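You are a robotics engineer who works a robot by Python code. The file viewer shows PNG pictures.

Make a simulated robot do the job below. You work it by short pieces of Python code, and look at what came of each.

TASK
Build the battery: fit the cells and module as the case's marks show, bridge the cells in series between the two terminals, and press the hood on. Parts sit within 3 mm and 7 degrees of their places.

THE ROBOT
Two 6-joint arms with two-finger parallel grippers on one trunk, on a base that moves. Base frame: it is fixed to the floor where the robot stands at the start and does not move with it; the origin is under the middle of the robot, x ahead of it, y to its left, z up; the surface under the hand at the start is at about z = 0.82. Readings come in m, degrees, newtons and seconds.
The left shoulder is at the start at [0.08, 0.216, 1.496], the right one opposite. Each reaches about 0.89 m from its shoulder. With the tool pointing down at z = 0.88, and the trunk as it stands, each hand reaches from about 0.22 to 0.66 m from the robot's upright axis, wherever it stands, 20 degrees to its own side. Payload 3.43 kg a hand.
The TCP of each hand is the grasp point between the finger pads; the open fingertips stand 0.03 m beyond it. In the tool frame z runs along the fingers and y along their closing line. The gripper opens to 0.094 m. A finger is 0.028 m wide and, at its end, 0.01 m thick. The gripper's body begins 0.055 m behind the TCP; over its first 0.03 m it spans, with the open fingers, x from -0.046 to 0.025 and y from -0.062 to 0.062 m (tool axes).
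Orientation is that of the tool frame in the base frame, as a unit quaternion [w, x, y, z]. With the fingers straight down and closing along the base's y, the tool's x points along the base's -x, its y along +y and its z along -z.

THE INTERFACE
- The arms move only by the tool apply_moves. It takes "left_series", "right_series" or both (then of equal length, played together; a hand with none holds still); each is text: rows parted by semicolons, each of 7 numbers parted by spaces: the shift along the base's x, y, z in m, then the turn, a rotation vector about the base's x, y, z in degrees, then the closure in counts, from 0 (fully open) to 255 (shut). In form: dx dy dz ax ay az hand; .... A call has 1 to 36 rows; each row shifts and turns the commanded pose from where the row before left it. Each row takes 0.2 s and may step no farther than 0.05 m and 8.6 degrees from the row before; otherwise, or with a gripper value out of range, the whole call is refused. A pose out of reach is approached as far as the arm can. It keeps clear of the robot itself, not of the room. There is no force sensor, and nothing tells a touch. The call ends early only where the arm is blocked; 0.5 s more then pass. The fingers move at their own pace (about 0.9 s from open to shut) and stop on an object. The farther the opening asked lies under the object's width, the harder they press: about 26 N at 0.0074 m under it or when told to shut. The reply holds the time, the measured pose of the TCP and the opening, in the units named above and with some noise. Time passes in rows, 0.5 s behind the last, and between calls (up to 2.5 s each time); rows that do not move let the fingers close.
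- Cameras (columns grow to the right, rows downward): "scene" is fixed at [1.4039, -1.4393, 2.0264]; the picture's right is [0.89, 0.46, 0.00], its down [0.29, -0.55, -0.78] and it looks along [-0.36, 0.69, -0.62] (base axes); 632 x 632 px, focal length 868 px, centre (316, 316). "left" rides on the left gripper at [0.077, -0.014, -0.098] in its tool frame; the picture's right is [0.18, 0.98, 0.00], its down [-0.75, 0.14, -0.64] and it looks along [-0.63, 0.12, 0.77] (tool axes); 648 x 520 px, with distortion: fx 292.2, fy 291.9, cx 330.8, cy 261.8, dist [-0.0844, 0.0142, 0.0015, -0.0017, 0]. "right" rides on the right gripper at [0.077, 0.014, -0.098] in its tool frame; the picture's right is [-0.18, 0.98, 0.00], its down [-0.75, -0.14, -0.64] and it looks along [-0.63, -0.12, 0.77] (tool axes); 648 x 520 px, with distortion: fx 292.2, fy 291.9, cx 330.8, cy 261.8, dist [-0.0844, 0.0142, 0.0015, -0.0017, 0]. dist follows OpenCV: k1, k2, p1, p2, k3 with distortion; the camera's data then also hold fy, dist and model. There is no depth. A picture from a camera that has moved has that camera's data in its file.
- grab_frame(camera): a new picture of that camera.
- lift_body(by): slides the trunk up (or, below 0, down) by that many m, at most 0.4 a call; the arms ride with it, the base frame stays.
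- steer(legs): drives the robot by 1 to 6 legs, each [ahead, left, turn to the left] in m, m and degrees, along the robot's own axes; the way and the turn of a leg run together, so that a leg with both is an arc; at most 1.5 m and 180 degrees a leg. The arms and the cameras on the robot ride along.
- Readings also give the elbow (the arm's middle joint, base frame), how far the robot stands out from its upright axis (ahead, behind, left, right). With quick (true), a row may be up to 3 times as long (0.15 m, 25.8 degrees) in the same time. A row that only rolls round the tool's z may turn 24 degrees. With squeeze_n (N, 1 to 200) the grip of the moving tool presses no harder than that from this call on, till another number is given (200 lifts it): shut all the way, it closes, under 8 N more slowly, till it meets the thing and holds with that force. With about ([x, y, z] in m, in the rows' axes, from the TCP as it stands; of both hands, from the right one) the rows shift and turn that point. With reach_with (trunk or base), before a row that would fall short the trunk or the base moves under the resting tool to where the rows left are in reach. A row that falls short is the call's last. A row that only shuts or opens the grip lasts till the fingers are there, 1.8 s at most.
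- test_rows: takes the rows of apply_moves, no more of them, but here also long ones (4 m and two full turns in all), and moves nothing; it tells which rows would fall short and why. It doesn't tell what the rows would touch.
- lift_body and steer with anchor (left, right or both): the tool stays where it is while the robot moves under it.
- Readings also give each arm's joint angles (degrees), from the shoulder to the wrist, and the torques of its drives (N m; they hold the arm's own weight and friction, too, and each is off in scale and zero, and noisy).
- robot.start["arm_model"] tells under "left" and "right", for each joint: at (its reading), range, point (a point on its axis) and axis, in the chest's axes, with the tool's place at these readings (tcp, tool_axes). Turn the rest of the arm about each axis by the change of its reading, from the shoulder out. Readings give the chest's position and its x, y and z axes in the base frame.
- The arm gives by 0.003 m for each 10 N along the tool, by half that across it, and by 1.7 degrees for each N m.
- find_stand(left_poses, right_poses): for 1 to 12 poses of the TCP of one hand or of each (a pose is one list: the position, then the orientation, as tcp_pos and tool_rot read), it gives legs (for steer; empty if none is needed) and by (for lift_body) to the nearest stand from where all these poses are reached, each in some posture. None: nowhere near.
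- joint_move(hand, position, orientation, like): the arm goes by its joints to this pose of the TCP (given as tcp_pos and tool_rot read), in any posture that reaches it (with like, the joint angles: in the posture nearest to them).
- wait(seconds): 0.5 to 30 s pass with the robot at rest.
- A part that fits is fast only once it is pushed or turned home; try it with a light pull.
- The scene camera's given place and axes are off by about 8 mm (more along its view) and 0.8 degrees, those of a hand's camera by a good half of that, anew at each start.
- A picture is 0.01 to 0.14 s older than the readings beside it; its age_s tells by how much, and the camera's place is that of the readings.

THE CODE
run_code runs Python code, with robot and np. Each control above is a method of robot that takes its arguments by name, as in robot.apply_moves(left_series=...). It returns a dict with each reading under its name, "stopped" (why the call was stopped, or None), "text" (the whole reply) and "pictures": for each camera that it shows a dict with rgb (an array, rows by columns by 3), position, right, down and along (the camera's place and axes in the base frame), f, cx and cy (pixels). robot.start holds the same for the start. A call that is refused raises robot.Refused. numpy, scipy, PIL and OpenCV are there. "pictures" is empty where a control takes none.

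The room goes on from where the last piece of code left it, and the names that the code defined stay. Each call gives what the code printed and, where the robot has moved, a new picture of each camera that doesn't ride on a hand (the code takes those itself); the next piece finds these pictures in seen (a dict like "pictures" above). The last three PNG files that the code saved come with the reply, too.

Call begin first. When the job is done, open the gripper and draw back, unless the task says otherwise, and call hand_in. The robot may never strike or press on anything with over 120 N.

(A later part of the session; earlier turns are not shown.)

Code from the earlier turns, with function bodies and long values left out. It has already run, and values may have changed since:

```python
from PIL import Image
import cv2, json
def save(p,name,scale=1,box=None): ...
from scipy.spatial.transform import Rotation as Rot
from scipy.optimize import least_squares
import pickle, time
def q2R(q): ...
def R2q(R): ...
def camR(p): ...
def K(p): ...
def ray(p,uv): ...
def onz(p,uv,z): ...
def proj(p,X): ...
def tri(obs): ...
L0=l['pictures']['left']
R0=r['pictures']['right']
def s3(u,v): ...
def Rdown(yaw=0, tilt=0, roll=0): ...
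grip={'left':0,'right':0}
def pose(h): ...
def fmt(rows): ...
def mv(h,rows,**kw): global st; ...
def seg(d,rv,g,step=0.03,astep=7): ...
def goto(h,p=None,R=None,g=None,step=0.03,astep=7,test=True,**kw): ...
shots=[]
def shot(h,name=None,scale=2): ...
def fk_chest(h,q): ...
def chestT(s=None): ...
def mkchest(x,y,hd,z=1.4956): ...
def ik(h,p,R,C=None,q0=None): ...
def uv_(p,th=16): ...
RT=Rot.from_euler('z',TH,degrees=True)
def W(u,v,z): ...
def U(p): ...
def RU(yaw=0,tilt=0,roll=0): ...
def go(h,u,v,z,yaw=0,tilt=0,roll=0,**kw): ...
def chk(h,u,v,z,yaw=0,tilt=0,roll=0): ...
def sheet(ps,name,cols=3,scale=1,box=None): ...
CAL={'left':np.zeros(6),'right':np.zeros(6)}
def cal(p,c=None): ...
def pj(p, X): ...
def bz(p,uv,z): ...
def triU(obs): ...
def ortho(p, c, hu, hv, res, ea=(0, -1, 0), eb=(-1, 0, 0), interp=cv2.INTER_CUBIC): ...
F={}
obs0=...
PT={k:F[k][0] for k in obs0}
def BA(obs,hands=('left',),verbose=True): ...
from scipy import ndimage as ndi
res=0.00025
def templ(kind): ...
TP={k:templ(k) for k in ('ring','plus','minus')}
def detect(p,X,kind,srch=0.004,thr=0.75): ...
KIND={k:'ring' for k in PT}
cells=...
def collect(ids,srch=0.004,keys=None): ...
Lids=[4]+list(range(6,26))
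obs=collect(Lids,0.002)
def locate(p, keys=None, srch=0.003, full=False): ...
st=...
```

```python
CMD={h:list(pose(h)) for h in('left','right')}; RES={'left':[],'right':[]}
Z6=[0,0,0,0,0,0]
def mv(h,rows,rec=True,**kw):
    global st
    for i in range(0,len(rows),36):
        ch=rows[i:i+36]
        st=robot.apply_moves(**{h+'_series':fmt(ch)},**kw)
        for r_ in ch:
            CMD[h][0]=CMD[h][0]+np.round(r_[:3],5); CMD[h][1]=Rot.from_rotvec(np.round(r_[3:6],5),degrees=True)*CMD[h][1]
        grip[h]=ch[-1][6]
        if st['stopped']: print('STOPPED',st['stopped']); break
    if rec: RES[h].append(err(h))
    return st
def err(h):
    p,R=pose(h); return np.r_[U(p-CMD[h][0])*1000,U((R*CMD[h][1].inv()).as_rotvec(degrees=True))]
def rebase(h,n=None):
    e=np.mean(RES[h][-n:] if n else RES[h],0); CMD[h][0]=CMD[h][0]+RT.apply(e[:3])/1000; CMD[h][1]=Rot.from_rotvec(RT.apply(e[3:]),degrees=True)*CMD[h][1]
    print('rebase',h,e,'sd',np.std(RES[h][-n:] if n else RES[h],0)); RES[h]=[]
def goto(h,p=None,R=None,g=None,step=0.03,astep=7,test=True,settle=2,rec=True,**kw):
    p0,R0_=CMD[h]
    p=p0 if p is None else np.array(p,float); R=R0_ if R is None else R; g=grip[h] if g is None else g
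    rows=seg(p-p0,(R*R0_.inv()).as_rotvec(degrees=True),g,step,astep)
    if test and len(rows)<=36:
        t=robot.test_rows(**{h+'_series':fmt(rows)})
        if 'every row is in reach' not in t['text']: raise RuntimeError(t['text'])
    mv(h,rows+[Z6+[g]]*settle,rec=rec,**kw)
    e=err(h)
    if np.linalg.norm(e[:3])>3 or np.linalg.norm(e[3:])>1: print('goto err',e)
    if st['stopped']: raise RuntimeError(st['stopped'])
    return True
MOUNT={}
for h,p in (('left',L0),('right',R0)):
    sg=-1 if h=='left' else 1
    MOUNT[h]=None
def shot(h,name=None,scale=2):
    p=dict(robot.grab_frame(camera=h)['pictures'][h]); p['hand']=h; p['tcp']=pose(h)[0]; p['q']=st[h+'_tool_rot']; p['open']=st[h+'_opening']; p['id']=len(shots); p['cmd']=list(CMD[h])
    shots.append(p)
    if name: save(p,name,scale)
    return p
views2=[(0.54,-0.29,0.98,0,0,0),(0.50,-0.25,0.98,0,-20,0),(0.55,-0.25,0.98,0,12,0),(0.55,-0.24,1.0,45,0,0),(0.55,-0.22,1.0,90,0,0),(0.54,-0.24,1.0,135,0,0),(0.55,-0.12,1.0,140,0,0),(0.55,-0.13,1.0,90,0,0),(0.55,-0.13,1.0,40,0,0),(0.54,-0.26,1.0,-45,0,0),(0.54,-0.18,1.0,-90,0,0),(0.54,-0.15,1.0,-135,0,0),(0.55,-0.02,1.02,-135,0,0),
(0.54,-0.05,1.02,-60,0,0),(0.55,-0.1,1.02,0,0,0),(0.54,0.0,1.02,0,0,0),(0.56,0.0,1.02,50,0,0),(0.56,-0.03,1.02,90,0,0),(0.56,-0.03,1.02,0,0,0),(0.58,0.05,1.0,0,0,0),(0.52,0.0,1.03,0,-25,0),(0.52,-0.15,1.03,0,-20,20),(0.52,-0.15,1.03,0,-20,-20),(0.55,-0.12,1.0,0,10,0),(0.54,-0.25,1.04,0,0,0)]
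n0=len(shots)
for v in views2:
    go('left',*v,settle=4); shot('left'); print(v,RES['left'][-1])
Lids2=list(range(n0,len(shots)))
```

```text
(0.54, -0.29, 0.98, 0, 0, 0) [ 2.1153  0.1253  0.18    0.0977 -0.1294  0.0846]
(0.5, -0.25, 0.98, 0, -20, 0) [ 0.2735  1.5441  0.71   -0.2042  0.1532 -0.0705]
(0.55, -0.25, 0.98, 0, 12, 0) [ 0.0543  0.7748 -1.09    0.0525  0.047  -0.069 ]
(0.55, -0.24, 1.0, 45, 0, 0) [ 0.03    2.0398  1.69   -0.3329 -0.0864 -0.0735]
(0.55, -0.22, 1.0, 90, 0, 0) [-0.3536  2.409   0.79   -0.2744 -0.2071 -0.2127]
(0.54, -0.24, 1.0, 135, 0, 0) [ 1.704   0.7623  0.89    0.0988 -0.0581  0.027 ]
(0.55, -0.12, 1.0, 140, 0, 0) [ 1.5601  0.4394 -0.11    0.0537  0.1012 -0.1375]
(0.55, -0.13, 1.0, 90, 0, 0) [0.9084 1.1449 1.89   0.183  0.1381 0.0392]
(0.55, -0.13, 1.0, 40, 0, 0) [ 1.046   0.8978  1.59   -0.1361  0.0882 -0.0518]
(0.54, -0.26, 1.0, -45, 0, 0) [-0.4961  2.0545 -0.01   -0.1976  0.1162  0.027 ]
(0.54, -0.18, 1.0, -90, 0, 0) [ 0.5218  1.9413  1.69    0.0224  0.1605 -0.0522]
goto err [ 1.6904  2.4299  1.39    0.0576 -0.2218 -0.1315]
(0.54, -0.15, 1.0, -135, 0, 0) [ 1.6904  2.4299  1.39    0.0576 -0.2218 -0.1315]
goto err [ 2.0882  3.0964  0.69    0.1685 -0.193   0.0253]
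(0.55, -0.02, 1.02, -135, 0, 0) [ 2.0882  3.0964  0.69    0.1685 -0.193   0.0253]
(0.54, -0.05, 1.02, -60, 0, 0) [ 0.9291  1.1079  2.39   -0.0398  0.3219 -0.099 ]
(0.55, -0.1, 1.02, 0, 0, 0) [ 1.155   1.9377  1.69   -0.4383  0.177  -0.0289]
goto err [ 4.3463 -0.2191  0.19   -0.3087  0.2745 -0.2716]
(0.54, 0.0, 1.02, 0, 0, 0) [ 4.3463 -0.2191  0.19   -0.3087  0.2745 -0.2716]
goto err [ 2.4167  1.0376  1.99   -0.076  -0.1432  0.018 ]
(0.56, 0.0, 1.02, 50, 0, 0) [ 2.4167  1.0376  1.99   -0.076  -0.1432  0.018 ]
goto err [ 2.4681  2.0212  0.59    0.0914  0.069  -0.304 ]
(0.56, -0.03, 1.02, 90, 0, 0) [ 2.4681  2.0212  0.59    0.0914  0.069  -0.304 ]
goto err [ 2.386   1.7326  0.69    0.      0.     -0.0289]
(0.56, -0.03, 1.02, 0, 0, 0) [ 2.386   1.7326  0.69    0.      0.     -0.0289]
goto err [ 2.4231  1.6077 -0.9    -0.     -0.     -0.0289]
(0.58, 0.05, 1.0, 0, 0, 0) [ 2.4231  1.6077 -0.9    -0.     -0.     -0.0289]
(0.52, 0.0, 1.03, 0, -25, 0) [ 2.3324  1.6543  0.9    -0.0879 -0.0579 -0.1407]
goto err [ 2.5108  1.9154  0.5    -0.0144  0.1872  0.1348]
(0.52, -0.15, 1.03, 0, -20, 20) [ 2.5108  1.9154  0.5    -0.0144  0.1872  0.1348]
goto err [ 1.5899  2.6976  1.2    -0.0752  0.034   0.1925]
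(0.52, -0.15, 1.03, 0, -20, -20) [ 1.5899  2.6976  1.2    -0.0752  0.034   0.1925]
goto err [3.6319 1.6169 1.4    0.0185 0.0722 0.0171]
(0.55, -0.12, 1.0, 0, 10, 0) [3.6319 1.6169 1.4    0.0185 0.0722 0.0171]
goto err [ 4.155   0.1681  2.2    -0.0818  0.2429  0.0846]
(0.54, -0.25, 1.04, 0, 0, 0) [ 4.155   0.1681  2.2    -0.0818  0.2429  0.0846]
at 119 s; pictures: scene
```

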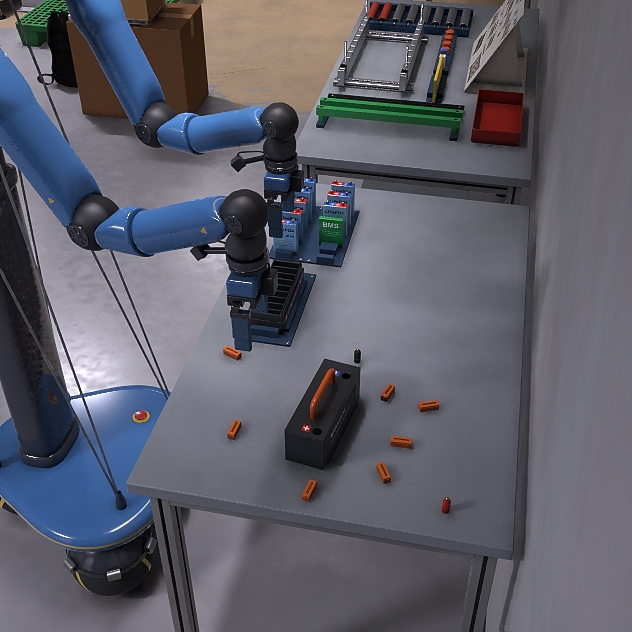

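```python
from scipy.sparse import lil_matrix
def cal(p,c=None):
    if 'hand' not in p: return p
    c=CAL[p['hand']] if c is None else c
    if 'R' not in p: p['R']=camR(p)
    R=p['R']; pos=np.array(p['position'])
    if 'd' in p:
        D=Rot.from_rotvec(p['d'][3:]).as_matrix(); t=pos+R@CAM2TCP[p['hand']]; pos=t+D@(pos-t)+p['d'][:3]; R=D@R
    R2=R@Rot.from_rotvec(c[3:]).as_matrix(); q=dict(p)
    q['position']=pos+R@c[:3]; q['right'],q['down'],q['along']=R2.T; q['R']=R2; del q['hand']; return q
_camR0=camR
def camR(p): return p['R'] if 'R' in p else _camR0(p)
# nominal mounts, from the start (pose read and picture agree there)
MR={};MP={};CAM2TCP={}
for h,p in (('left',L0),('right',R0)):
    Rt=Rot.from_quat([0,1,0,0]).as_matrix()
    MR[h]=Rt.T@_camR0(p); MP[h]=Rt.T@(p['position']-np.array(robot.start[h+'_tcp_pos'])); print(h,MP[h],MR[h].T)
MR['right']=np.diag([1,-1,1])@MR['left']@np.diag([-1,1,1]); MP['left']=np.array([0.0770,-0.0144,-0.0980]); MP['right']=np.array([0.0770,0.0144,-0.0980])
for h in MR: CAM2TCP[h]=-MR[h].T@MP[h]
def toolpose(p):
    # tool pose (base frame) of a shot, with its correction
    h=p['hand']; R=camR(p); t=np.array(p['position'])+R@CAM2TCP[h]; Rt=R@MR[h].T
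    if 'd' in p: t=t+p['d'][:3]; Rt=Rot.from_rotvec(p['d'][3:]).as_matrix()@Rt
    return t,Rot.from_matrix(Rt)
def BA2(obs,hands=('left',),fixpts=(),spx=0.25):
    keys=[k for k in obs if len(obs[k])>=2 or k in fixpts]; byshot={}
    for j,k in enumerate(keys):
        for i,uv in obs[k]: byshot.setdefault(i,[]).append((j,uv))
    ids=list(byshot); nh=6*len(hands); nk=3*len(keys); P0=np.array([PT[k] for k in keys]); fx=np.array([k in fixpts for k in keys])
    def f(x):
        for n,h in enumerate(hands): CAL[h]=x[6*n:6*n+6].copy()
        X=x[nh:nh+nk].reshape(-1,3); D=x[nh+nk:].reshape(-1,6); r_=[]
        for n,i in enumerate(ids):
            L=byshot[i]; shots[i]['d']=D[n].copy()
            r_.append((pj(shots[i],X[[j for j,_ in L]]).reshape(-1,2)-np.array([u for _,u in L])).ravel()/spx)
        r_.append(x[:nh]/np.tile([0.005]*3+[0.008]*3,len(hands)))
        r_.append((D/np.array([0.0006]*3+[0.002]*3)).ravel())
        r_.append(((X-P0)*fx[:,None]/0.00005).ravel())
        return np.concatenate(r_)
    x0=np.concatenate([CAL[h] for h in hands]+[P0.ravel()]+[shots[i].get('d',np.zeros(6)) for i in ids])
    s=least_squares(f,x0,loss='soft_l1',f_scale=2,x_scale=0.001,max_nfev=15); r_=f(s.x)
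    for j,k in enumerate(keys): PT[k]=s.x[nh:nh+nk].reshape(-1,3)[j].copy()
    n=2*sum(len(L) for L in byshot.values()); print('px rms',spx*np.sqrt(np.mean(r_[:n]**2)),n//2)
    cov=np.linalg.pinv(s.jac.T@s.jac); sd=np.sqrt(np.diag(cov))
    for m,h in enumerate(hands): print(h,CAL[h][:3]*1000,np.degrees(CAL[h][3:]),'sd',sd[6*m:6*m+3]*1000,np.degrees(sd[6*m+3:6*m+6]))
    print('view corr sd',s.x[nh+nk:].reshape(-1,6).std(0)*[1000,1000,1000,57,57,57])
t=time.time()
PT['r4']=np.array([0.569,0.1225,0.8265])
obs=collect(Lids+Lids2,0.003); BA2(obs); print(time.time()-t)
for k in PT: print(k,len(obs[k]),PT[k])
for i in Lids2:
    p=shots[i]; t_,R_=toolpose(p); print(i,U(p['cmd'][0]),U(t_-p['cmd'][0])*1000,U((R_*p['cmd'][1].inv()).as_rotvec(degrees=True)))
```

```text
left [ 0.0761 -0.0156 -0.0981] [[ 0.1831  0.9831  0.0004]
 [-0.7539  0.1407 -0.6418]
 [-0.631   0.1173  0.7669]]
right [ 0.0765  0.0146 -0.0984] [[-0.1838  0.983   0.0013]
 [-0.755  -0.1403 -0.6405]
 [-0.6294 -0.1187  0.7679]]
px rms 0.08296814756811817 529
left [-5.5912  3.6226 -6.0511] [-0.0521 -0.1392  0.0965] sd [0.1775 0.414  0.4565] [0.0335 0.0416 0.041 ]
view corr sd [0.6589 0.4875 0.5839 0.0423 0.0504 0.0417]
28.088770627975464
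s1 13 [ 0.4868 -0.417   0.8258]
s2 29 [ 0.4868 -0.1727  0.8259]
s3 8 [ 0.5912 -0.4174  0.8251]
s4 35 [ 0.5907 -0.1727  0.8259]
r1 31 [ 0.5489 -0.1127  0.8258]
r2 36 [ 0.5687 -0.1126  0.8257]
r3 5 [0.5487 0.1228 0.8265]
r4 12 [0.5686 0.1235 0.8256]
A1p 30 [ 0.502  -0.0946  0.9138]
A1m 32 [ 0.5158 -0.0946  0.9138]
A2p 26 [ 0.5158 -0.0446  0.9138]
A2m 25 [ 0.502  -0.0446  0.9138]
A3p 18 [0.5157 0.0054 0.9137]
A3m 19 [0.502  0.0054 0.9138]
A4p 15 [0.5019 0.0555 0.9138]
A4m 16 [0.5157 0.0555 0.9138]
A5p 16 [0.5018 0.1054 0.9138]
A5m 16 [0.5156 0.1055 0.9138]
B3p 29 [0.6158 0.0054 0.9137]
B3m 29 [0.602  0.0054 0.9138]
B4p 26 [0.602  0.0554 0.9138]
B4m 25 [0.6158 0.0554 0.9137]
B5p 19 [0.602  0.1055 0.9137]
B5m 19 [0.6157 0.1055 0.9137]
36 [ 0.54 -0.29  0.98] [ 2.4536 -0.0065 -0.5365] [-0.031  -0.1209  0.0764]
37 [ 0.5  -0.25  0.98] [0.9785 1.368  0.6484] [-0.1428  0.0993 -0.0559]
38 [ 0.55 -0.25  0.98] [ 0.1741 -0.0967 -1.6027] [ 0.0965 -0.0388 -0.0085]
39 [ 0.55 -0.24  1.  ] [0.7944 0.7453 0.4973] [-0.3036 -0.0081 -0.0165]
40 [ 0.55 -0.22  1.  ] [0.3201 1.728  0.1678] [-0.174  -0.1014 -0.1633]
41 [ 0.54 -0.24  1.  ] [0.5081 0.3823 0.3246] [-0.0059 -0.0001  0.1939]
42 [ 0.55 -0.12  1.  ] [ 3.0357 -0.2707 -1.2372] [ 0.0447  0.1845 -0.1179]
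43 [ 0.55 -0.13  1.  ] [0.7544 1.2464 0.7518] [0.1039 0.0239 0.0888]
44 [ 0.55 -0.13  1.  ] [1.0423 0.9587 0.3375] [-0.2455  0.1441  0.0248]
45 [ 0.54 -0.26  1.  ] [ 0.1787  1.8246 -1.0333] [-0.1327  0.1465  0.0558]
46 [ 0.54 -0.18  1.  ] [0.8827 1.3941 0.3305] [ 0.0473  0.1083 -0.0683]
47 [ 0.54 -0.15  1.  ] [0.8981 1.9758 1.0133] [ 0.093  -0.1478 -0.0179]
48 [ 0.55 -0.02  1.02] [ 2.1227  3.0602 -0.3178] [ 0.102  -0.1632  0.055 ]
49 [ 0.54 -0.05  1.02] [0.5915 1.6342 0.895 ] [-0.0353  0.1348 -0.0308]
50 [ 0.55 -0.1   1.02] [1.1094 2.1664 0.5597] [-0.3653  0.2279 -0.0597]
51 [ 0.54 -0.    1.02] [ 2.5315  0.0098 -1.4645] [-0.298   0.2639 -0.0892]
52 [0.56 0.   1.02] [1.8332 0.883  1.0166] [-0.1656  0.0284  0.0256]
53 [ 0.56 -0.03  1.02] [2.2098 1.6157 0.2068] [ 0.0629  0.037  -0.207 ]
54 [ 0.56 -0.03  1.02] [1.9966 1.2971 0.467 ] [-0.024  -0.0353  0.077 ]
55 [0.58 0.05 1.  ] [ 1.6273  1.605  -1.8721] [-0.0289 -0.047   0.0693]
56 [0.52 0.   1.03] [2.8003 1.7061 0.1687] [-0.1078 -0.0158  0.0403]
57 [ 0.52 -0.15  1.03] [ 3.5809  1.5361 -0.1889] [0.0077 0.1439 0.1613]
58 [ 0.52 -0.15  1.03] [1.9205 1.7659 0.969 ] [-0.096   0.1536  0.2506]
59 [ 0.55 -0.12  1.  ] [2.3653 2.3771 0.112 ] [-0.0266  0.2193  0.1323]
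60 [ 0.54 -0.25  1.04] [2.6651 0.2394 0.6257] [-0.1481  0.2658  0.1359]
at 119 s; pictures: none, as the robot has not moved
```

```python
ps=[p for p in shots if p['hand']=='left' and p['id']>=6]
a=np.array([ (camR(p)@MR['left'].T).T@(p['position']-p['tcp']) for p in ps]); print(a.mean(0),a.std(0))
b=np.array([(Rot.from_matrix(camR(p)@MR['left'].T).inv()*q2R(p['q'])).as_rotvec(degrees=True) for p in ps]); print(b.mean(0),b.std(0))
def gam(a,g=0.55): return (255*(a/255.)**g).astype(np.uint8)
ids=[4,6,8,13,36,38,60,39,45,14]
for z in np.arange(0.866,0.884,0.001):
    O=np.array([ortho(shots[i],(0.539,-0.295,z),0.04,0.11,0.0005).astype(float).mean(2) for i in ids])
    O=np.array([ndi.gaussian_filter(np.log(o+5),1)-ndi.gaussian_filter(np.log(o+5),4) for o in O])
    print(round(z,3),round(float(np.median(O,0).std()),4),end='; ')
Image.fromarray(np.vstack([gam(ortho(shots[i],(0.539,-0.295,0.875),0.05,0.125,0.0002)) for i in (8,38,14)])).save('a.png')
```

```text
[ 0.0771 -0.0145 -0.0972] [0.0009 0.0009 0.0009]
[-0.0126 -0.      0.0524] [0.0733 0.0779 0.0595]
0.866 0.1028; 0.867 0.1066; 0.868 0.1108; 0.869 0.115; 0.87 0.1191; 0.871 0.1232; 0.872 0.127; 0.873 0.1301; 0.874 0.1323; 0.875 0.1328; 0.876 0.1312; 0.877 0.1271; 0.878 0.1219; 0.879 0.1161; 0.88 0.11; 0.881 0.1038; 0.882 0.0975; 0.883 0.0911; 0.884 0.0855;
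at 119 s; pictures: a.png
```

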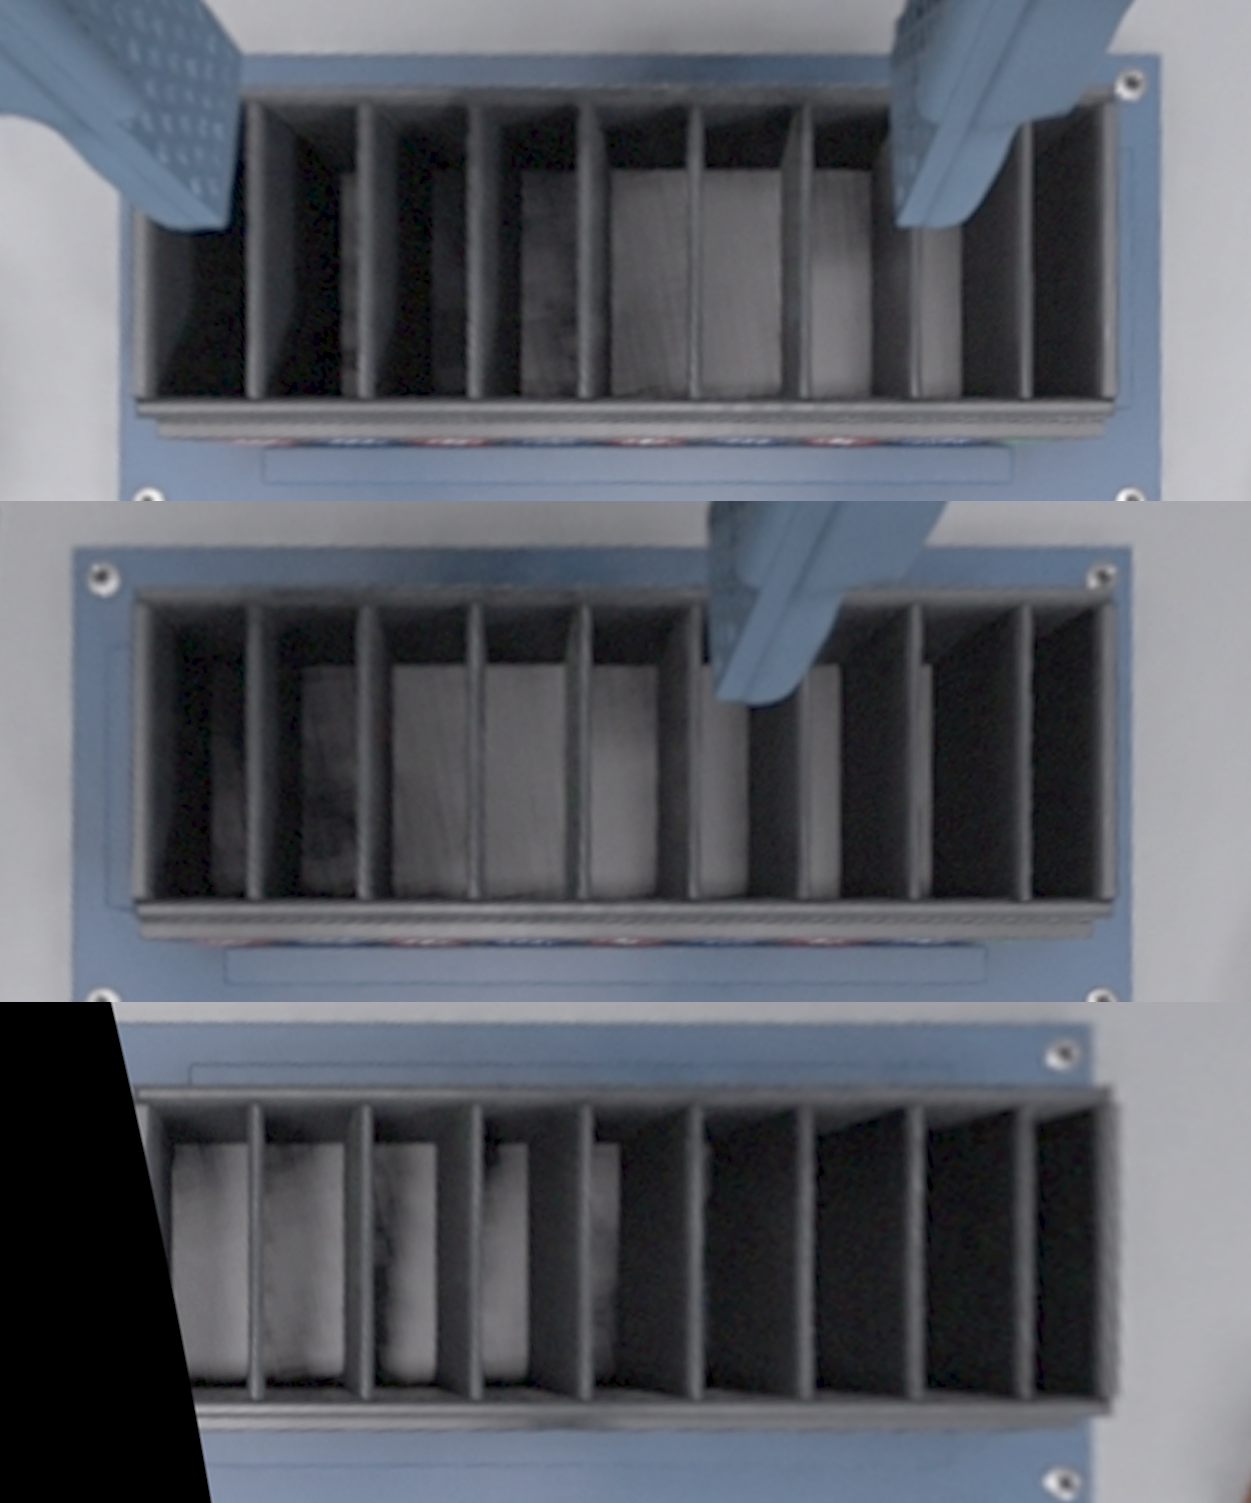

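```python
MP['left']=np.array([0.0771,-0.0145,-0.0975]); MP['right']=np.array([0.0771,0.0145,-0.0975])
MR['left']=Rot.from_rotvec([0.0126,0,-0.05],degrees=True).as_matrix()@MR['left']; MR['right']=np.diag([1,-1,1])@MR['left']@np.diag([-1,1,1])
for h in MR: CAM2TCP[h]=-MR[h].T@MP[h]
def grid(img,res,step=0.01,col=(255,255,0)):
    img=img.copy(); h,w=img.shape[:2]; cy,cx=h//2,w//2; n=step/res
    for k in range(-50,51):
        x=int(round(cx+k*n)); y=int(round(cy+k*n))
        if 0<=x<w: img[::4,x]=col if k else (0,255,255)
        if 0<=y<h: img[y,::4]=col if k else (0,255,255)
    return img
top=np.hstack([grid(ortho(shots[i],(0.5089,-0.0446,0.9138),0.035,0.015,0.0001),0.0001) for i in (50,51,49,53)])
# side view of cell A1 (plane v=-0.1031) and of the module
sd=np.hstack([grid(gam(ortho(shots[i],c,0.06,0.04,0.0002,ea=(1,0,0),eb=(0,0,-1)),0.7),0.0002) for i,c in ((37,(0.5089,-0.1031,0.875)),(42,(0.5089,-0.1031,0.875)),(42,(0.6089,-0.0496,0.875)),(57,(0.6089,-0.0496,0.875)))])
Image.fromarray(top).save('a.png'); Image.fromarray(sd).save('b.png')
Image.fromarray(np.hstack([grid(ortho(shots[i],(0.6089,-0.0446,0.904),0.035,0.015,0.0001),0.0001) for i in (50,51,49,53,48)])).save('c.png')
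```

```text
at 119 s; pictures: a.png, b.png, c.png
```

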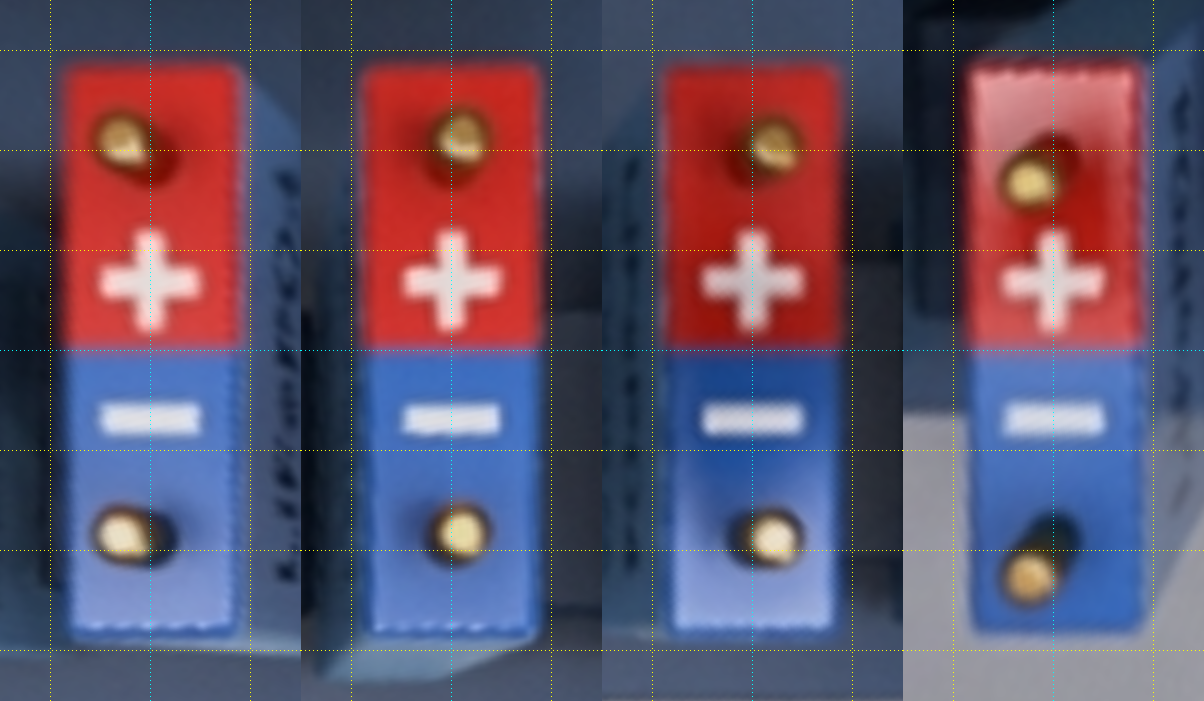

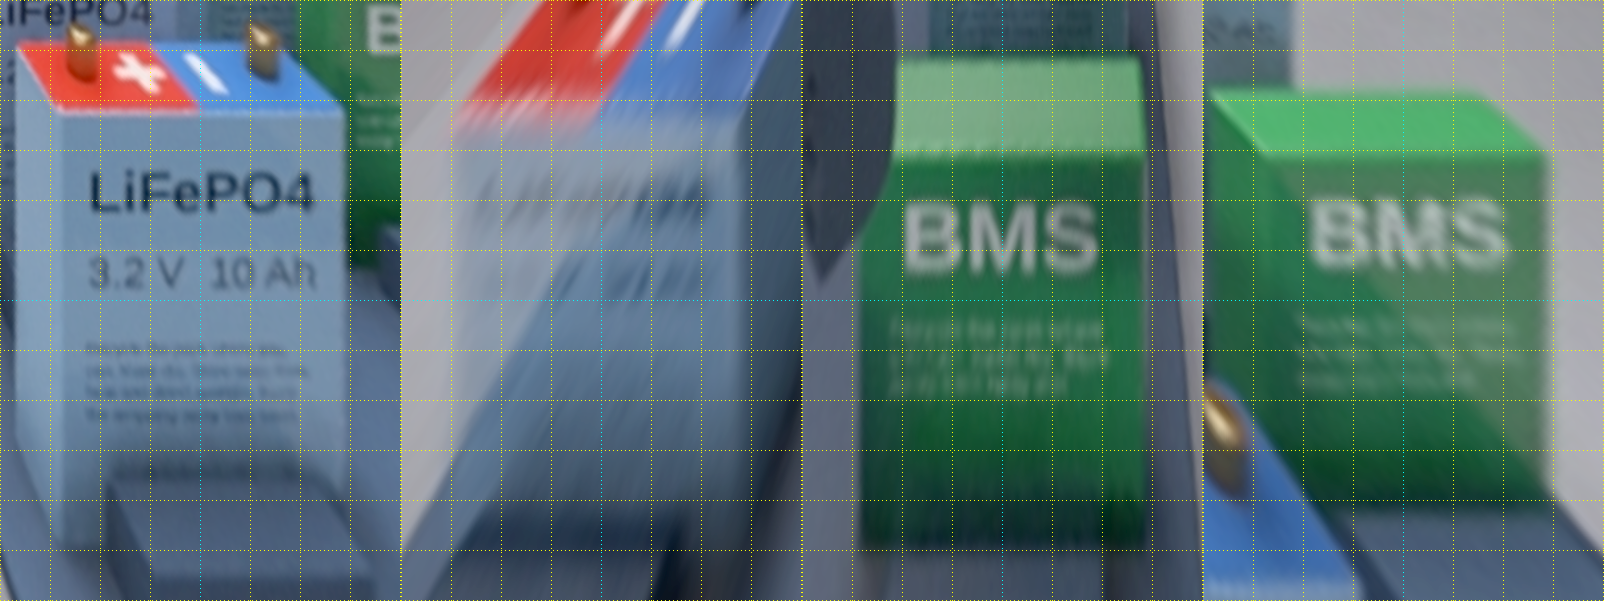

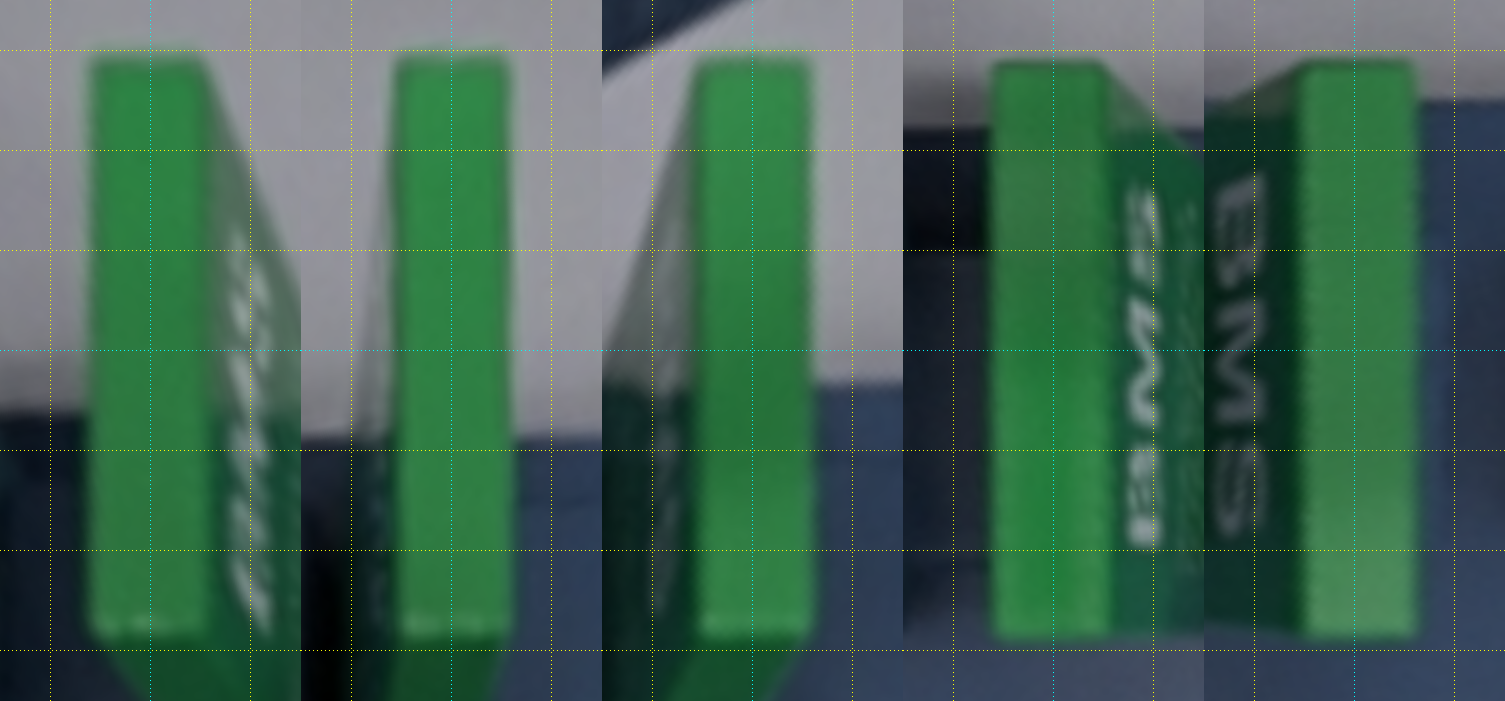

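```python
rebase('left',8)
go('left',0.54,0.06,1.03)
viewsR=[(0.55,-0.50,1.04,0,0,0),(0.54,-0.36,1.0,0,0,0),(0.54,-0.28,1.0,0,0,0),(0.50,-0.28,0.99,0,-20,0),(0.54,-0.27,1.0,45,0,0),(0.54,-0.25,1.0,90,0,0),(0.54,-0.27,1.0,140,0,0),(0.56,-0.32,0.98,170,0,0),(0.54,-0.38,1.0,90,0,0),(0.54,-0.32,1.0,0,8,0),(0.54,-0.30,1.0,-45,0,0),(0.54,-0.36,1.0,-90,0,0),(0.54,-0.28,1.0,-125,0,0),(0.52,-0.2,1.03,-30,-15,0),(0.52,-0.17,1.03,0,-20,15),(0.52,-0.25,1.03,0,-20,-20),(0.55,-0.45,1.04,0,0,0)]
for v in viewsR: print(v,chk('right',*v))
```

```text
rebase left [ 2.6872  1.6767  0.8225 -0.0187  0.0684 -0.0092] sd [0.7596 0.662  0.8308 0.0572 0.0943 0.1483]
(0.55, -0.5, 1.04, 0, 0, 0) (array([  -6.1,   18. ,    0. ,   93.7,   -0. , -111.7,    6. ]), 0.0, 3.3)
(0.54, -0.36, 1.0, 0, 0, 0) (array([ -23. ,   20.9,    0. ,   82.1,   -0. , -103. ,   23. ]), 0.0, 12.0)
(0.54, -0.28, 1.0, 0, 0, 0) (array([-31.2,  27.2,   0. ,  72.1,  -0. , -99.4,  31.1]), 0.0, 15.6)
(0.5, -0.28, 0.99, 0, -20, 0) (array([-38.8,  11.7,   0. ,  91.2, -12.4, -87.1,  37.7]), 0.0, 27.9)
(0.54, -0.27, 1.0, 45, 0, 0) (array([-32.1,  28.2,   0. ,  70.6,  -0. , -98.8, -12.9]), 0.0, 16.2)
(0.54, -0.25, 1.0, 90, 0, 0) (array([-33.9,  30.3,   0. ,  67.1,  -0. , -97.4, -56.1]), 0.0, 17.6)
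(0.54, -0.27, 1.0, 140, 0, 0) (array([ -32.1,   28.2,    0. ,   70.5,   -0. ,  -98.7, -107.9]), 0.0, 16.3)
(0.56, -0.32, 0.98, 170, 0, 0) (array([ -26.2,   26.9,    0. ,   69.1,   -0. ,  -96. , -143.8]), 0.0, 19.0)
(0.54, -0.38, 1.0, 90, 0, 0) (array([ -20.8,   19.7,    0. ,   83.9,   -0. , -103.6,  -69.3]), 0.0, 11.4)
(0.54, -0.32, 1.0, 0, 8, 0) (array([ -25.8,   28.3,    0. ,   70. ,    3.6, -105.5,   26.5]), 0.0, 9.5)
(0.54, -0.3, 1.0, -45, 0, 0) (array([ -29.2,   25.4,    0. ,   75. ,   -0. , -100.5,   74.2]), 0.0, 14.5)
(0.54, -0.36, 1.0, -90, 0, 0) (array([ -23. ,   20.9,    0. ,   82.1,   -0. , -103. ,  113. ]), 0.0, 12.0)
(0.54, -0.28, 1.0, -125, 0, 0) (array([-31.2,  27.2,   0. ,  72.1,  -0. , -99.4, 156.1]), 0.0, 15.6)
(0.52, -0.2, 1.03, -30, -15, 0) (array([-44.8,  30. ,   0. ,  71.7, -14.6, -97.4,  72.3]), 0.0, 17.6)
(0.52, -0.17, 1.03, 0, -20, 15) (array([-42.4,  21.1,   0. ,  83.7,  -1.8, -80.1,  39.7]), 0.0, 34.9)
(0.52, -0.25, 1.03, 0, -20, -20) (array([ -45.9,   26.4,    0. ,   74.5,  -28.5, -100.9,   43.9]), 0.0, 14.1)
(0.55, -0.45, 1.04, 0, 0, 0) (array([ -12.2,   19.2,    0. ,   91.9,   -0. , -111.1,   12.2]), 0.0, 3.9)
at 122 s; pictures: scene
```

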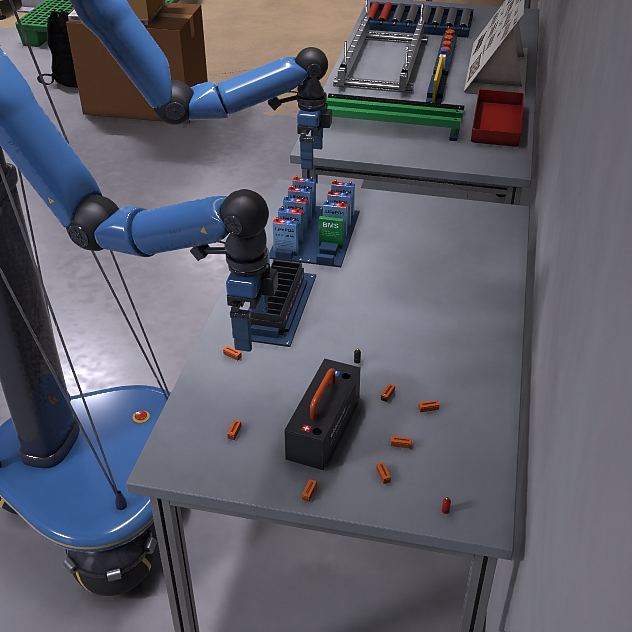

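```python
n0=len(shots)
go('right',0.58,-0.62,1.04,settle=4); shot('right')
for v in viewsR:
    go('right',*v,settle=4); shot('right'); print(v,RES['right'][-1])
Rids=list(range(n0,len(shots)))
sheet([shots[i] for i in Rids[:9]],'a.png',3,1,(0,0,648,340)); sheet([shots[i] for i in Rids[9:]],'b.png',3,1,(0,0,648,340))
p=shots[Rids[3]]
for k in ('s1','s2','s3','s4','r1','r2'): print(k,pj(p,PT[k]))
```

```text
(0.55, -0.5, 1.04, 0, 0, 0) [ 2.709  -0.2726 -0.6     0.1136 -0.0158 -0.0289]
goto err [ 2.0273  1.8972  1.3     0.1136 -0.0158 -0.0289]
(0.54, -0.36, 1.0, 0, 0, 0) [ 2.0273  1.8972  1.3     0.1136 -0.0158 -0.0289]
goto err [ 1.8846  3.4767 -0.5     0.1136 -0.0158 -0.0289]
(0.54, -0.28, 1.0, 0, 0, 0) [ 1.8846  3.4767 -0.5     0.1136 -0.0158 -0.0289]
(0.5, -0.28, 0.99, 0, -20, 0) [-1.0225  0.7176  1.29   -0.1109  0.0062 -0.038 ]
(0.54, -0.27, 1.0, 45, 0, 0) [ 2.5853 -0.2686  0.59   -0.0821 -0.1397  0.0252]
goto err [ 1.8422  3.2184  1.29   -0.2296  0.1139  0.0392]
(0.54, -0.25, 1.0, 90, 0, 0) [ 1.8422  3.2184  1.29   -0.2296  0.1139  0.0392]
goto err [ 2.277   2.2628  0.99   -0.1549 -0.0475  0.0866]
(0.54, -0.27, 1.0, 140, 0, 0) [ 2.277   2.2628  0.99   -0.1549 -0.0475  0.0866]
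(0.56, -0.32, 0.98, 170, 0, 0) [ 1.948   1.4727  1.49   -0.1373 -0.086  -0.1695]
goto err [ 3.22    1.3391  0.25   -0.0448 -0.3209 -0.0522]
(0.54, -0.38, 1.0, 90, 0, 0) [ 3.22    1.3391  0.25   -0.0448 -0.3209 -0.0522]
(0.54, -0.32, 1.0, 0, 8, 0) [ 2.519   0.3014  1.15   -0.0015  0.2209  0.1166]
(0.54, -0.3, 1.0, -45, 0, 0) [ 1.5809  1.8996 -0.28   -0.0814  0.3136 -0.0839]
(0.54, -0.36, 1.0, -90, 0, 0) [ 1.8776  0.2034  1.42   -0.2072  0.2745  0.0392]
goto err [ 2.2206  0.6776  1.92   -0.0383  0.108  -0.0244]
(0.54, -0.28, 1.0, -125, 0, 0) [ 2.2206  0.6776  1.92   -0.0383  0.108  -0.0244]
(0.52, -0.2, 1.03, -30, -15, 0) [ 1.456   1.7896  0.66   -0.0159  0.1975 -0.1648]
(0.52, -0.17, 1.03, 0, -20, 15) [ 1.1599  1.0421  1.6    -0.2173  0.1172 -0.0811]
(0.52, -0.25, 1.03, 0, -20, -20) [ 1.1136  0.5146 -0.3    -0.0175  0.1381  0.0532]
goto err [ 2.5052  3.7574 -0.11    0.0158  0.1134 -0.1582]
(0.55, -0.45, 1.04, 0, 0, 0) [ 2.5052  3.7574 -0.11    0.0158  0.1134 -0.1582]
s1 [159.4517 105.0592]
s2 [449.6255  41.2805]
s3 [209.5179 207.6229]
s4 [445.3695 166.8302]
r1 [514.4167 112.388 ]
r2 [510.8147 134.7772]
at 164 s; pictures: scene, a.png, b.png
```

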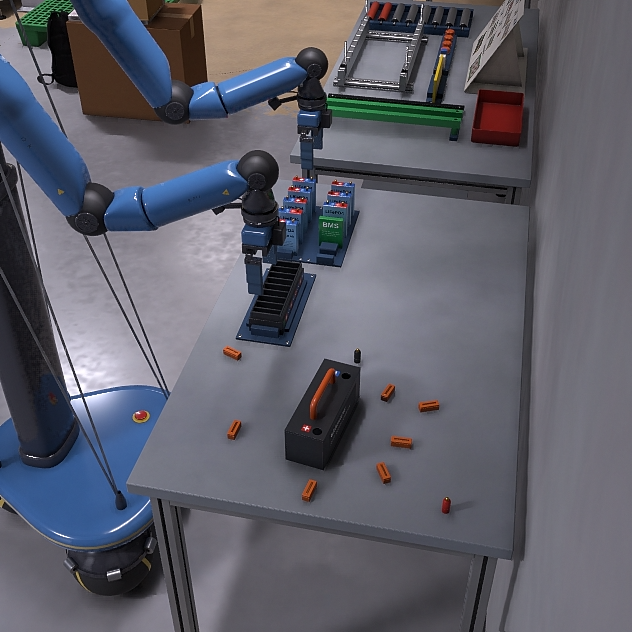

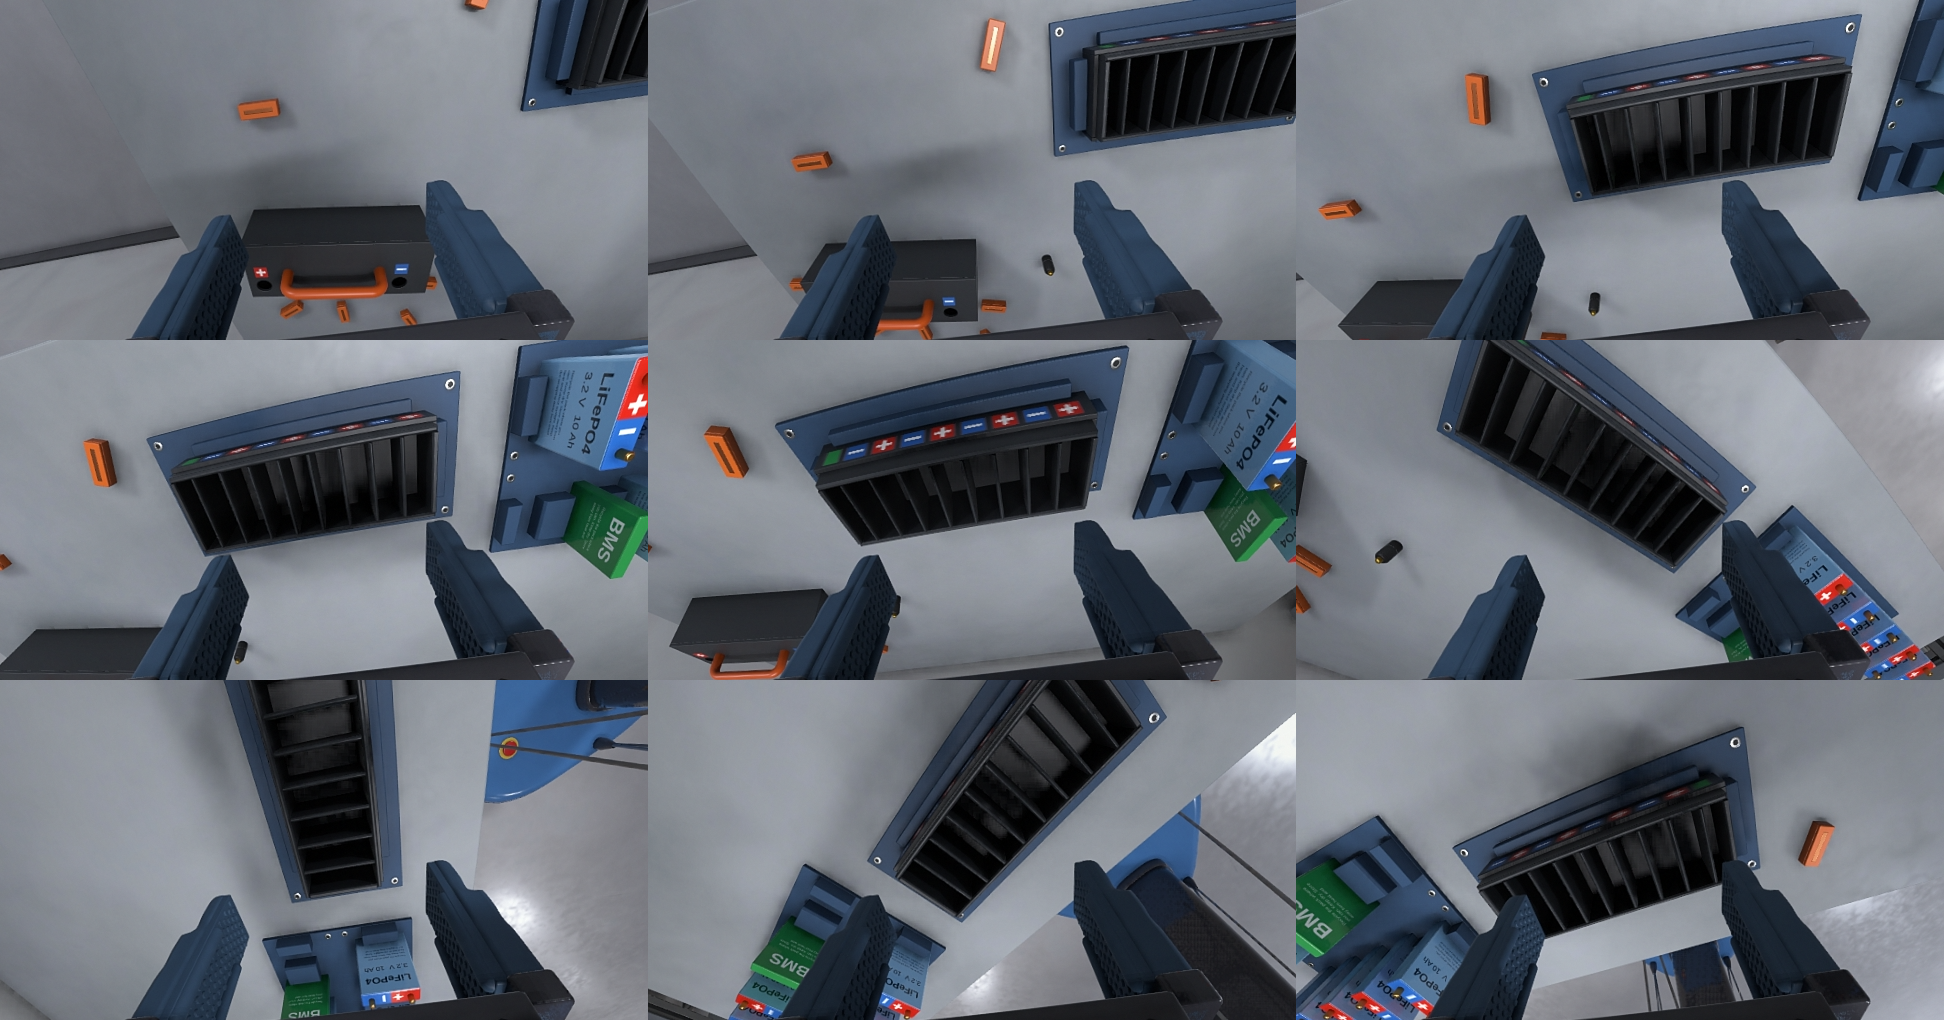

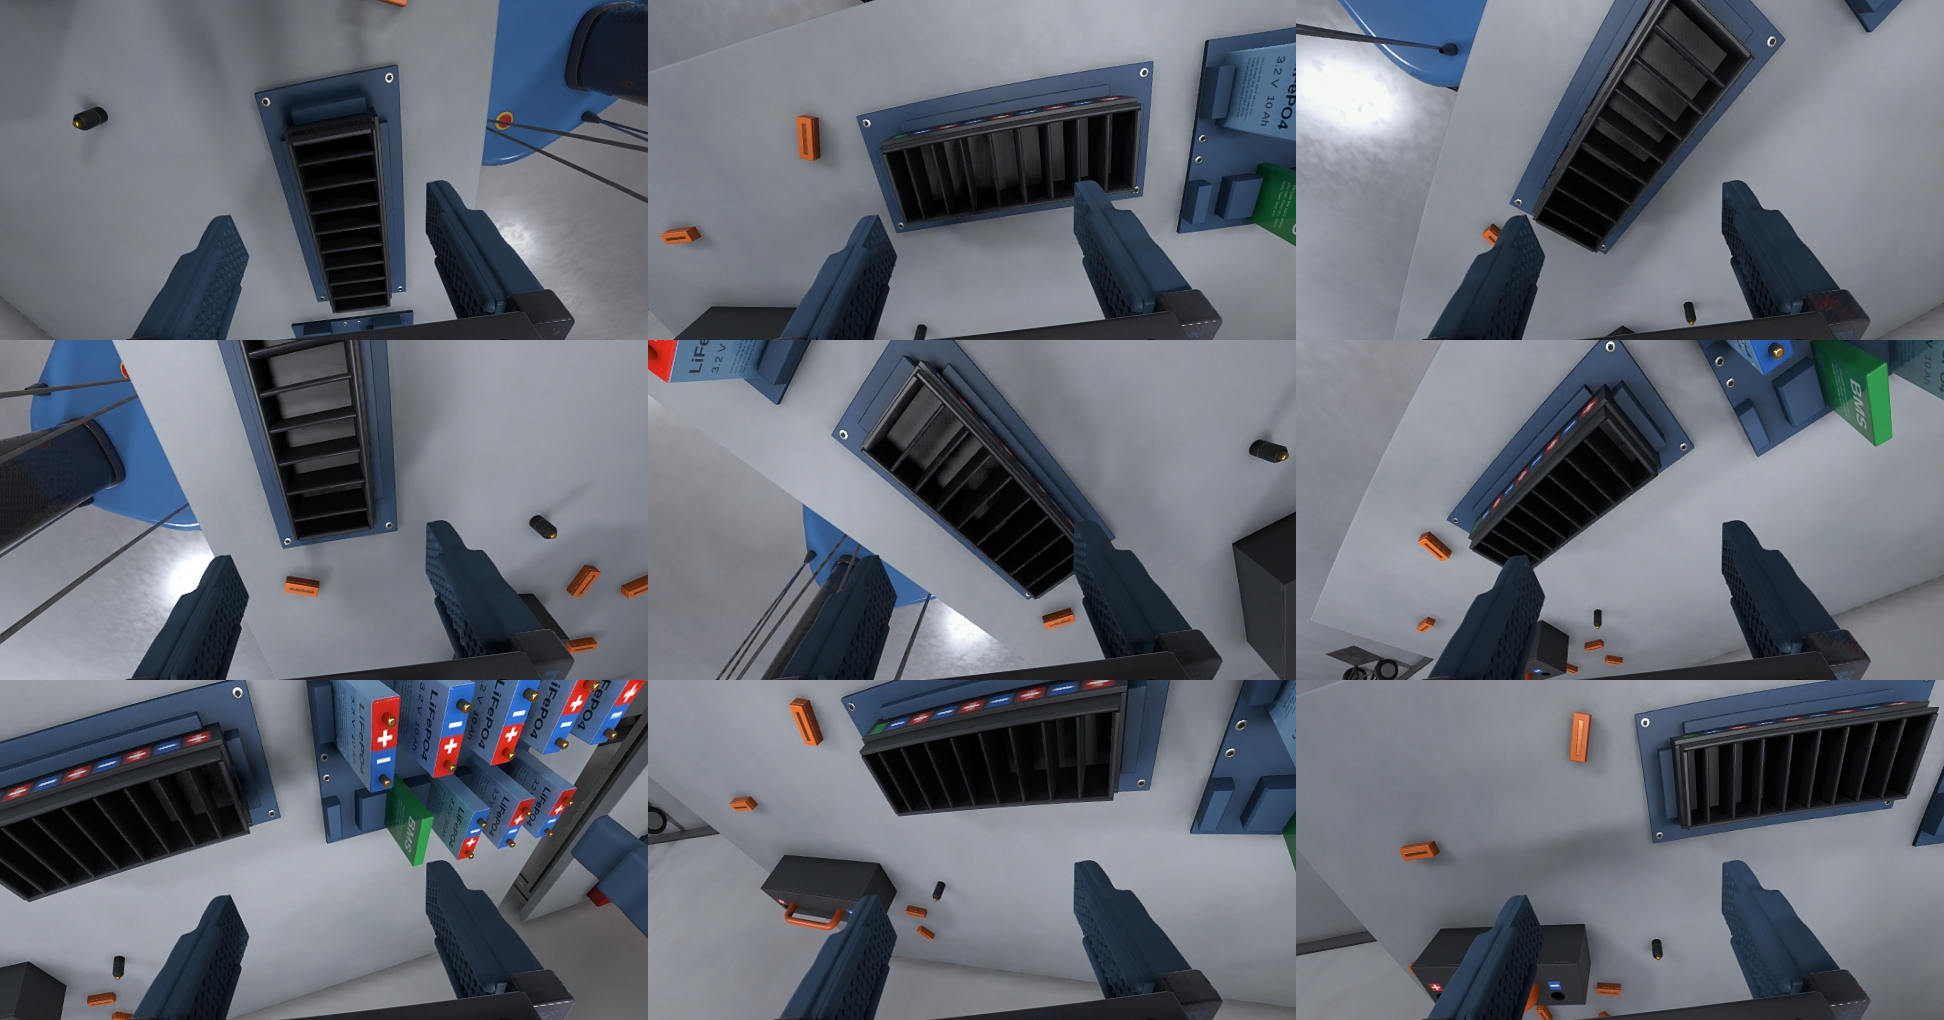

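```python
obsR=collect(Rids,0.007)
print({k:len(v) for k,v in obsR.items()})
BA2(obsR,hands=('right',),fixpts=list(PT))
obsR=collect(Rids,0.002); BA2(obsR,hands=('right',),fixpts=list(PT))
for i in Rids:
    p=shots[i]; t_,R_=toolpose(p); print(i,U(p['cmd'][0]),U(t_-p['cmd'][0])*1000,U((R_*p['cmd'][1].inv()).as_rotvec(degrees=True)),p.get('d',np.zeros(3))[:3]*1000)
p0,p1,p2=shots[Rids[0]],shots[Rids[1]],shots[5]
print(triU([(p0,(261,272)),(p2,(592/2,466/2)),(shots[Rids[-1]],(1436-1296,987-680))]))
print(triU([(p0,(401.5,269)),(p1,(949-648,301.5)),(shots[Rids[-1]],(1555-1296,985-680)),(shots[4],(129/2,502/2))]))
Image.fromarray(np.vstack([grid(gam(ortho(p,(0.70,-0.62,0.892),0.06,0.13,0.00025),0.7),0.00025) for p in (p0,p2)])).save('a.png')
Image.fromarray(np.vstack([gam(ortho(shots[Rids[8]],(0.574,-0.295,0.85),0.03,0.11,0.0002,ea=(0,1,0),eb=(0,0,-1)),0.6),gam(ortho(shots[Rids[4]],(0.504,-0.295,0.85),0.03,0.11,0.0002,ea=(0,-1,0),eb=(0,0,-1)),0.6)])).save('b.png')
```

```text
{'s1': 13, 's2': 8, 's3': 10, 's4': 11, 'r1': 7, 'r2': 8, 'r3': 0, 'r4': 0, 'A1p': 6, 'A1m': 6, 'A2p': 2, 'A2m': 3, 'A3p': 3, 'A3m': 3, 'A4p': 3, 'A4m': 3, 'A5p': 1, 'A5m': 2, 'B3p': 2, 'B3m': 2, 'B4p': 2, 'B4m': 2, 'B5p': 2, 'B5m': 2}
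px rms 0.09052952697834957 101
right [-0.1146 -1.4093  0.7231] [-0.041   0.3066 -0.2413] sd [0.2856 0.2948 0.2087] [0.0561 0.0467 0.0386]
view corr sd [0.2963 0.4295 0.4134 0.0573 0.0385 0.0695]
px rms 0.0851883845232788 102
right [-0.1304 -1.4188  0.7421] [-0.0417  0.3114 -0.2432] sd [0.2849 0.2938 0.2082] [0.0559 0.0466 0.0385]
view corr sd [0.2989 0.4269 0.4085 0.0567 0.0381 0.0683]
61 [ 0.58 -0.62  1.04] [ 2.35   -0.3149 -0.1375] [-0.1106  0.0239 -0.0104] [ 0.2616 -0.6937 -0.3888]
62 [ 0.55 -0.5   1.04] [ 2.9028 -0.8353 -1.899 ] [ 0.0243  0.0412 -0.121 ] [-0.1685  0.4123  0.3247]
63 [ 0.54 -0.36  1.  ] [2.9353 1.0676 0.49  ] [-0.0013  0.0873 -0.0472] [-0.1338  0.1732 -0.132 ]
64 [ 0.54 -0.28  1.  ] [ 1.9307  3.4227 -1.0656] [-0.1128 -0.0156 -0.0541] [-0.4903 -0.0883 -0.6508]
65 [ 0.5  -0.28  0.99] [-0.4999 -0.6756  0.6892] [-0.1837  0.0206 -0.1008] [0.0765 0.2869 0.6065]
66 [ 0.54 -0.27  1.  ] [ 1.9041  0.7512 -0.0858] [-0.0657 -0.1047  0.0216] [-0.162  -0.9528 -0.0403]
67 [ 0.54 -0.25  1.  ] [1.488  2.1418 0.9028] [-0.2055  0.0651 -0.0758] [-0.248   0.1034  0.312 ]
68 [ 0.54 -0.27  1.  ] [1.1184 2.0998 0.473 ] [-0.179   0.0455  0.1515] [-0.173  -0.0906 -0.3381]
69 [ 0.56 -0.32  0.98] [1.91   0.6599 0.7056] [-0.1215  0.0277 -0.157 ] [-0.1668  0.3126  0.3234]
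70 [ 0.54 -0.38  1.  ] [2.1062 1.0864 0.3887] [ 0.0426 -0.2659 -0.1001] [-0.4774  0.0229  0.2122]
71 [ 0.5399 -0.32    1.    ] [1.2218 0.4325 1.1225] [-0.0224  0.1601  0.0445] [0.2281 0.2496 1.0148]
72 [ 0.54 -0.3   1.  ] [ 2.6046  1.5027 -0.3208] [-0.1771  0.3576  0.0529] [-0.1332  0.016  -0.2724]
73 [ 0.54 -0.36  1.  ] [2.7409 0.345  0.136 ] [-0.1363  0.3475  0.0998] [-0.2831 -0.2698 -0.2315]
74 [ 0.54 -0.28  1.  ] [1.4411 0.7179 1.4622] [ 0.0738  0.2252 -0.1347] [-0.275  -0.5989  0.0826]
75 [ 0.52   -0.1999  1.0299] [ 2.9523  0.6426 -0.6355] [-0.1168  0.1992 -0.0813] [-0.5966 -0.3312  0.2448]
76 [ 0.52 -0.17  1.03] [1.568  1.0601 0.4782] [-0.223   0.22   -0.1311] [-0.4966  0.8855 -0.5823]
77 [ 0.52 -0.25  1.03] [1.572  1.2362 0.4835] [-0.062  -0.1526  0.0656] [ 0.6547 -0.0733 -0.1332]
78 [ 0.55 -0.45  1.04] [3.554  3.3717 0.0808] [-0.0286  0.0607 -0.1575] [-0.0518 -0.3864  0.0559]
(array([ 0.7026, -0.7195,  0.8973]), [array([0. , 0.3]), array([-0.2, -0.6]), array([0.2, 0.3])])
(array([ 0.7241, -0.5668,  0.898 ]), [array([ 0.1, -0.3]), array([0.2, 0. ]), array([-0.6,  0.3]), array([0.4, 0. ])])
at 164 s; pictures: a.png, b.png
```

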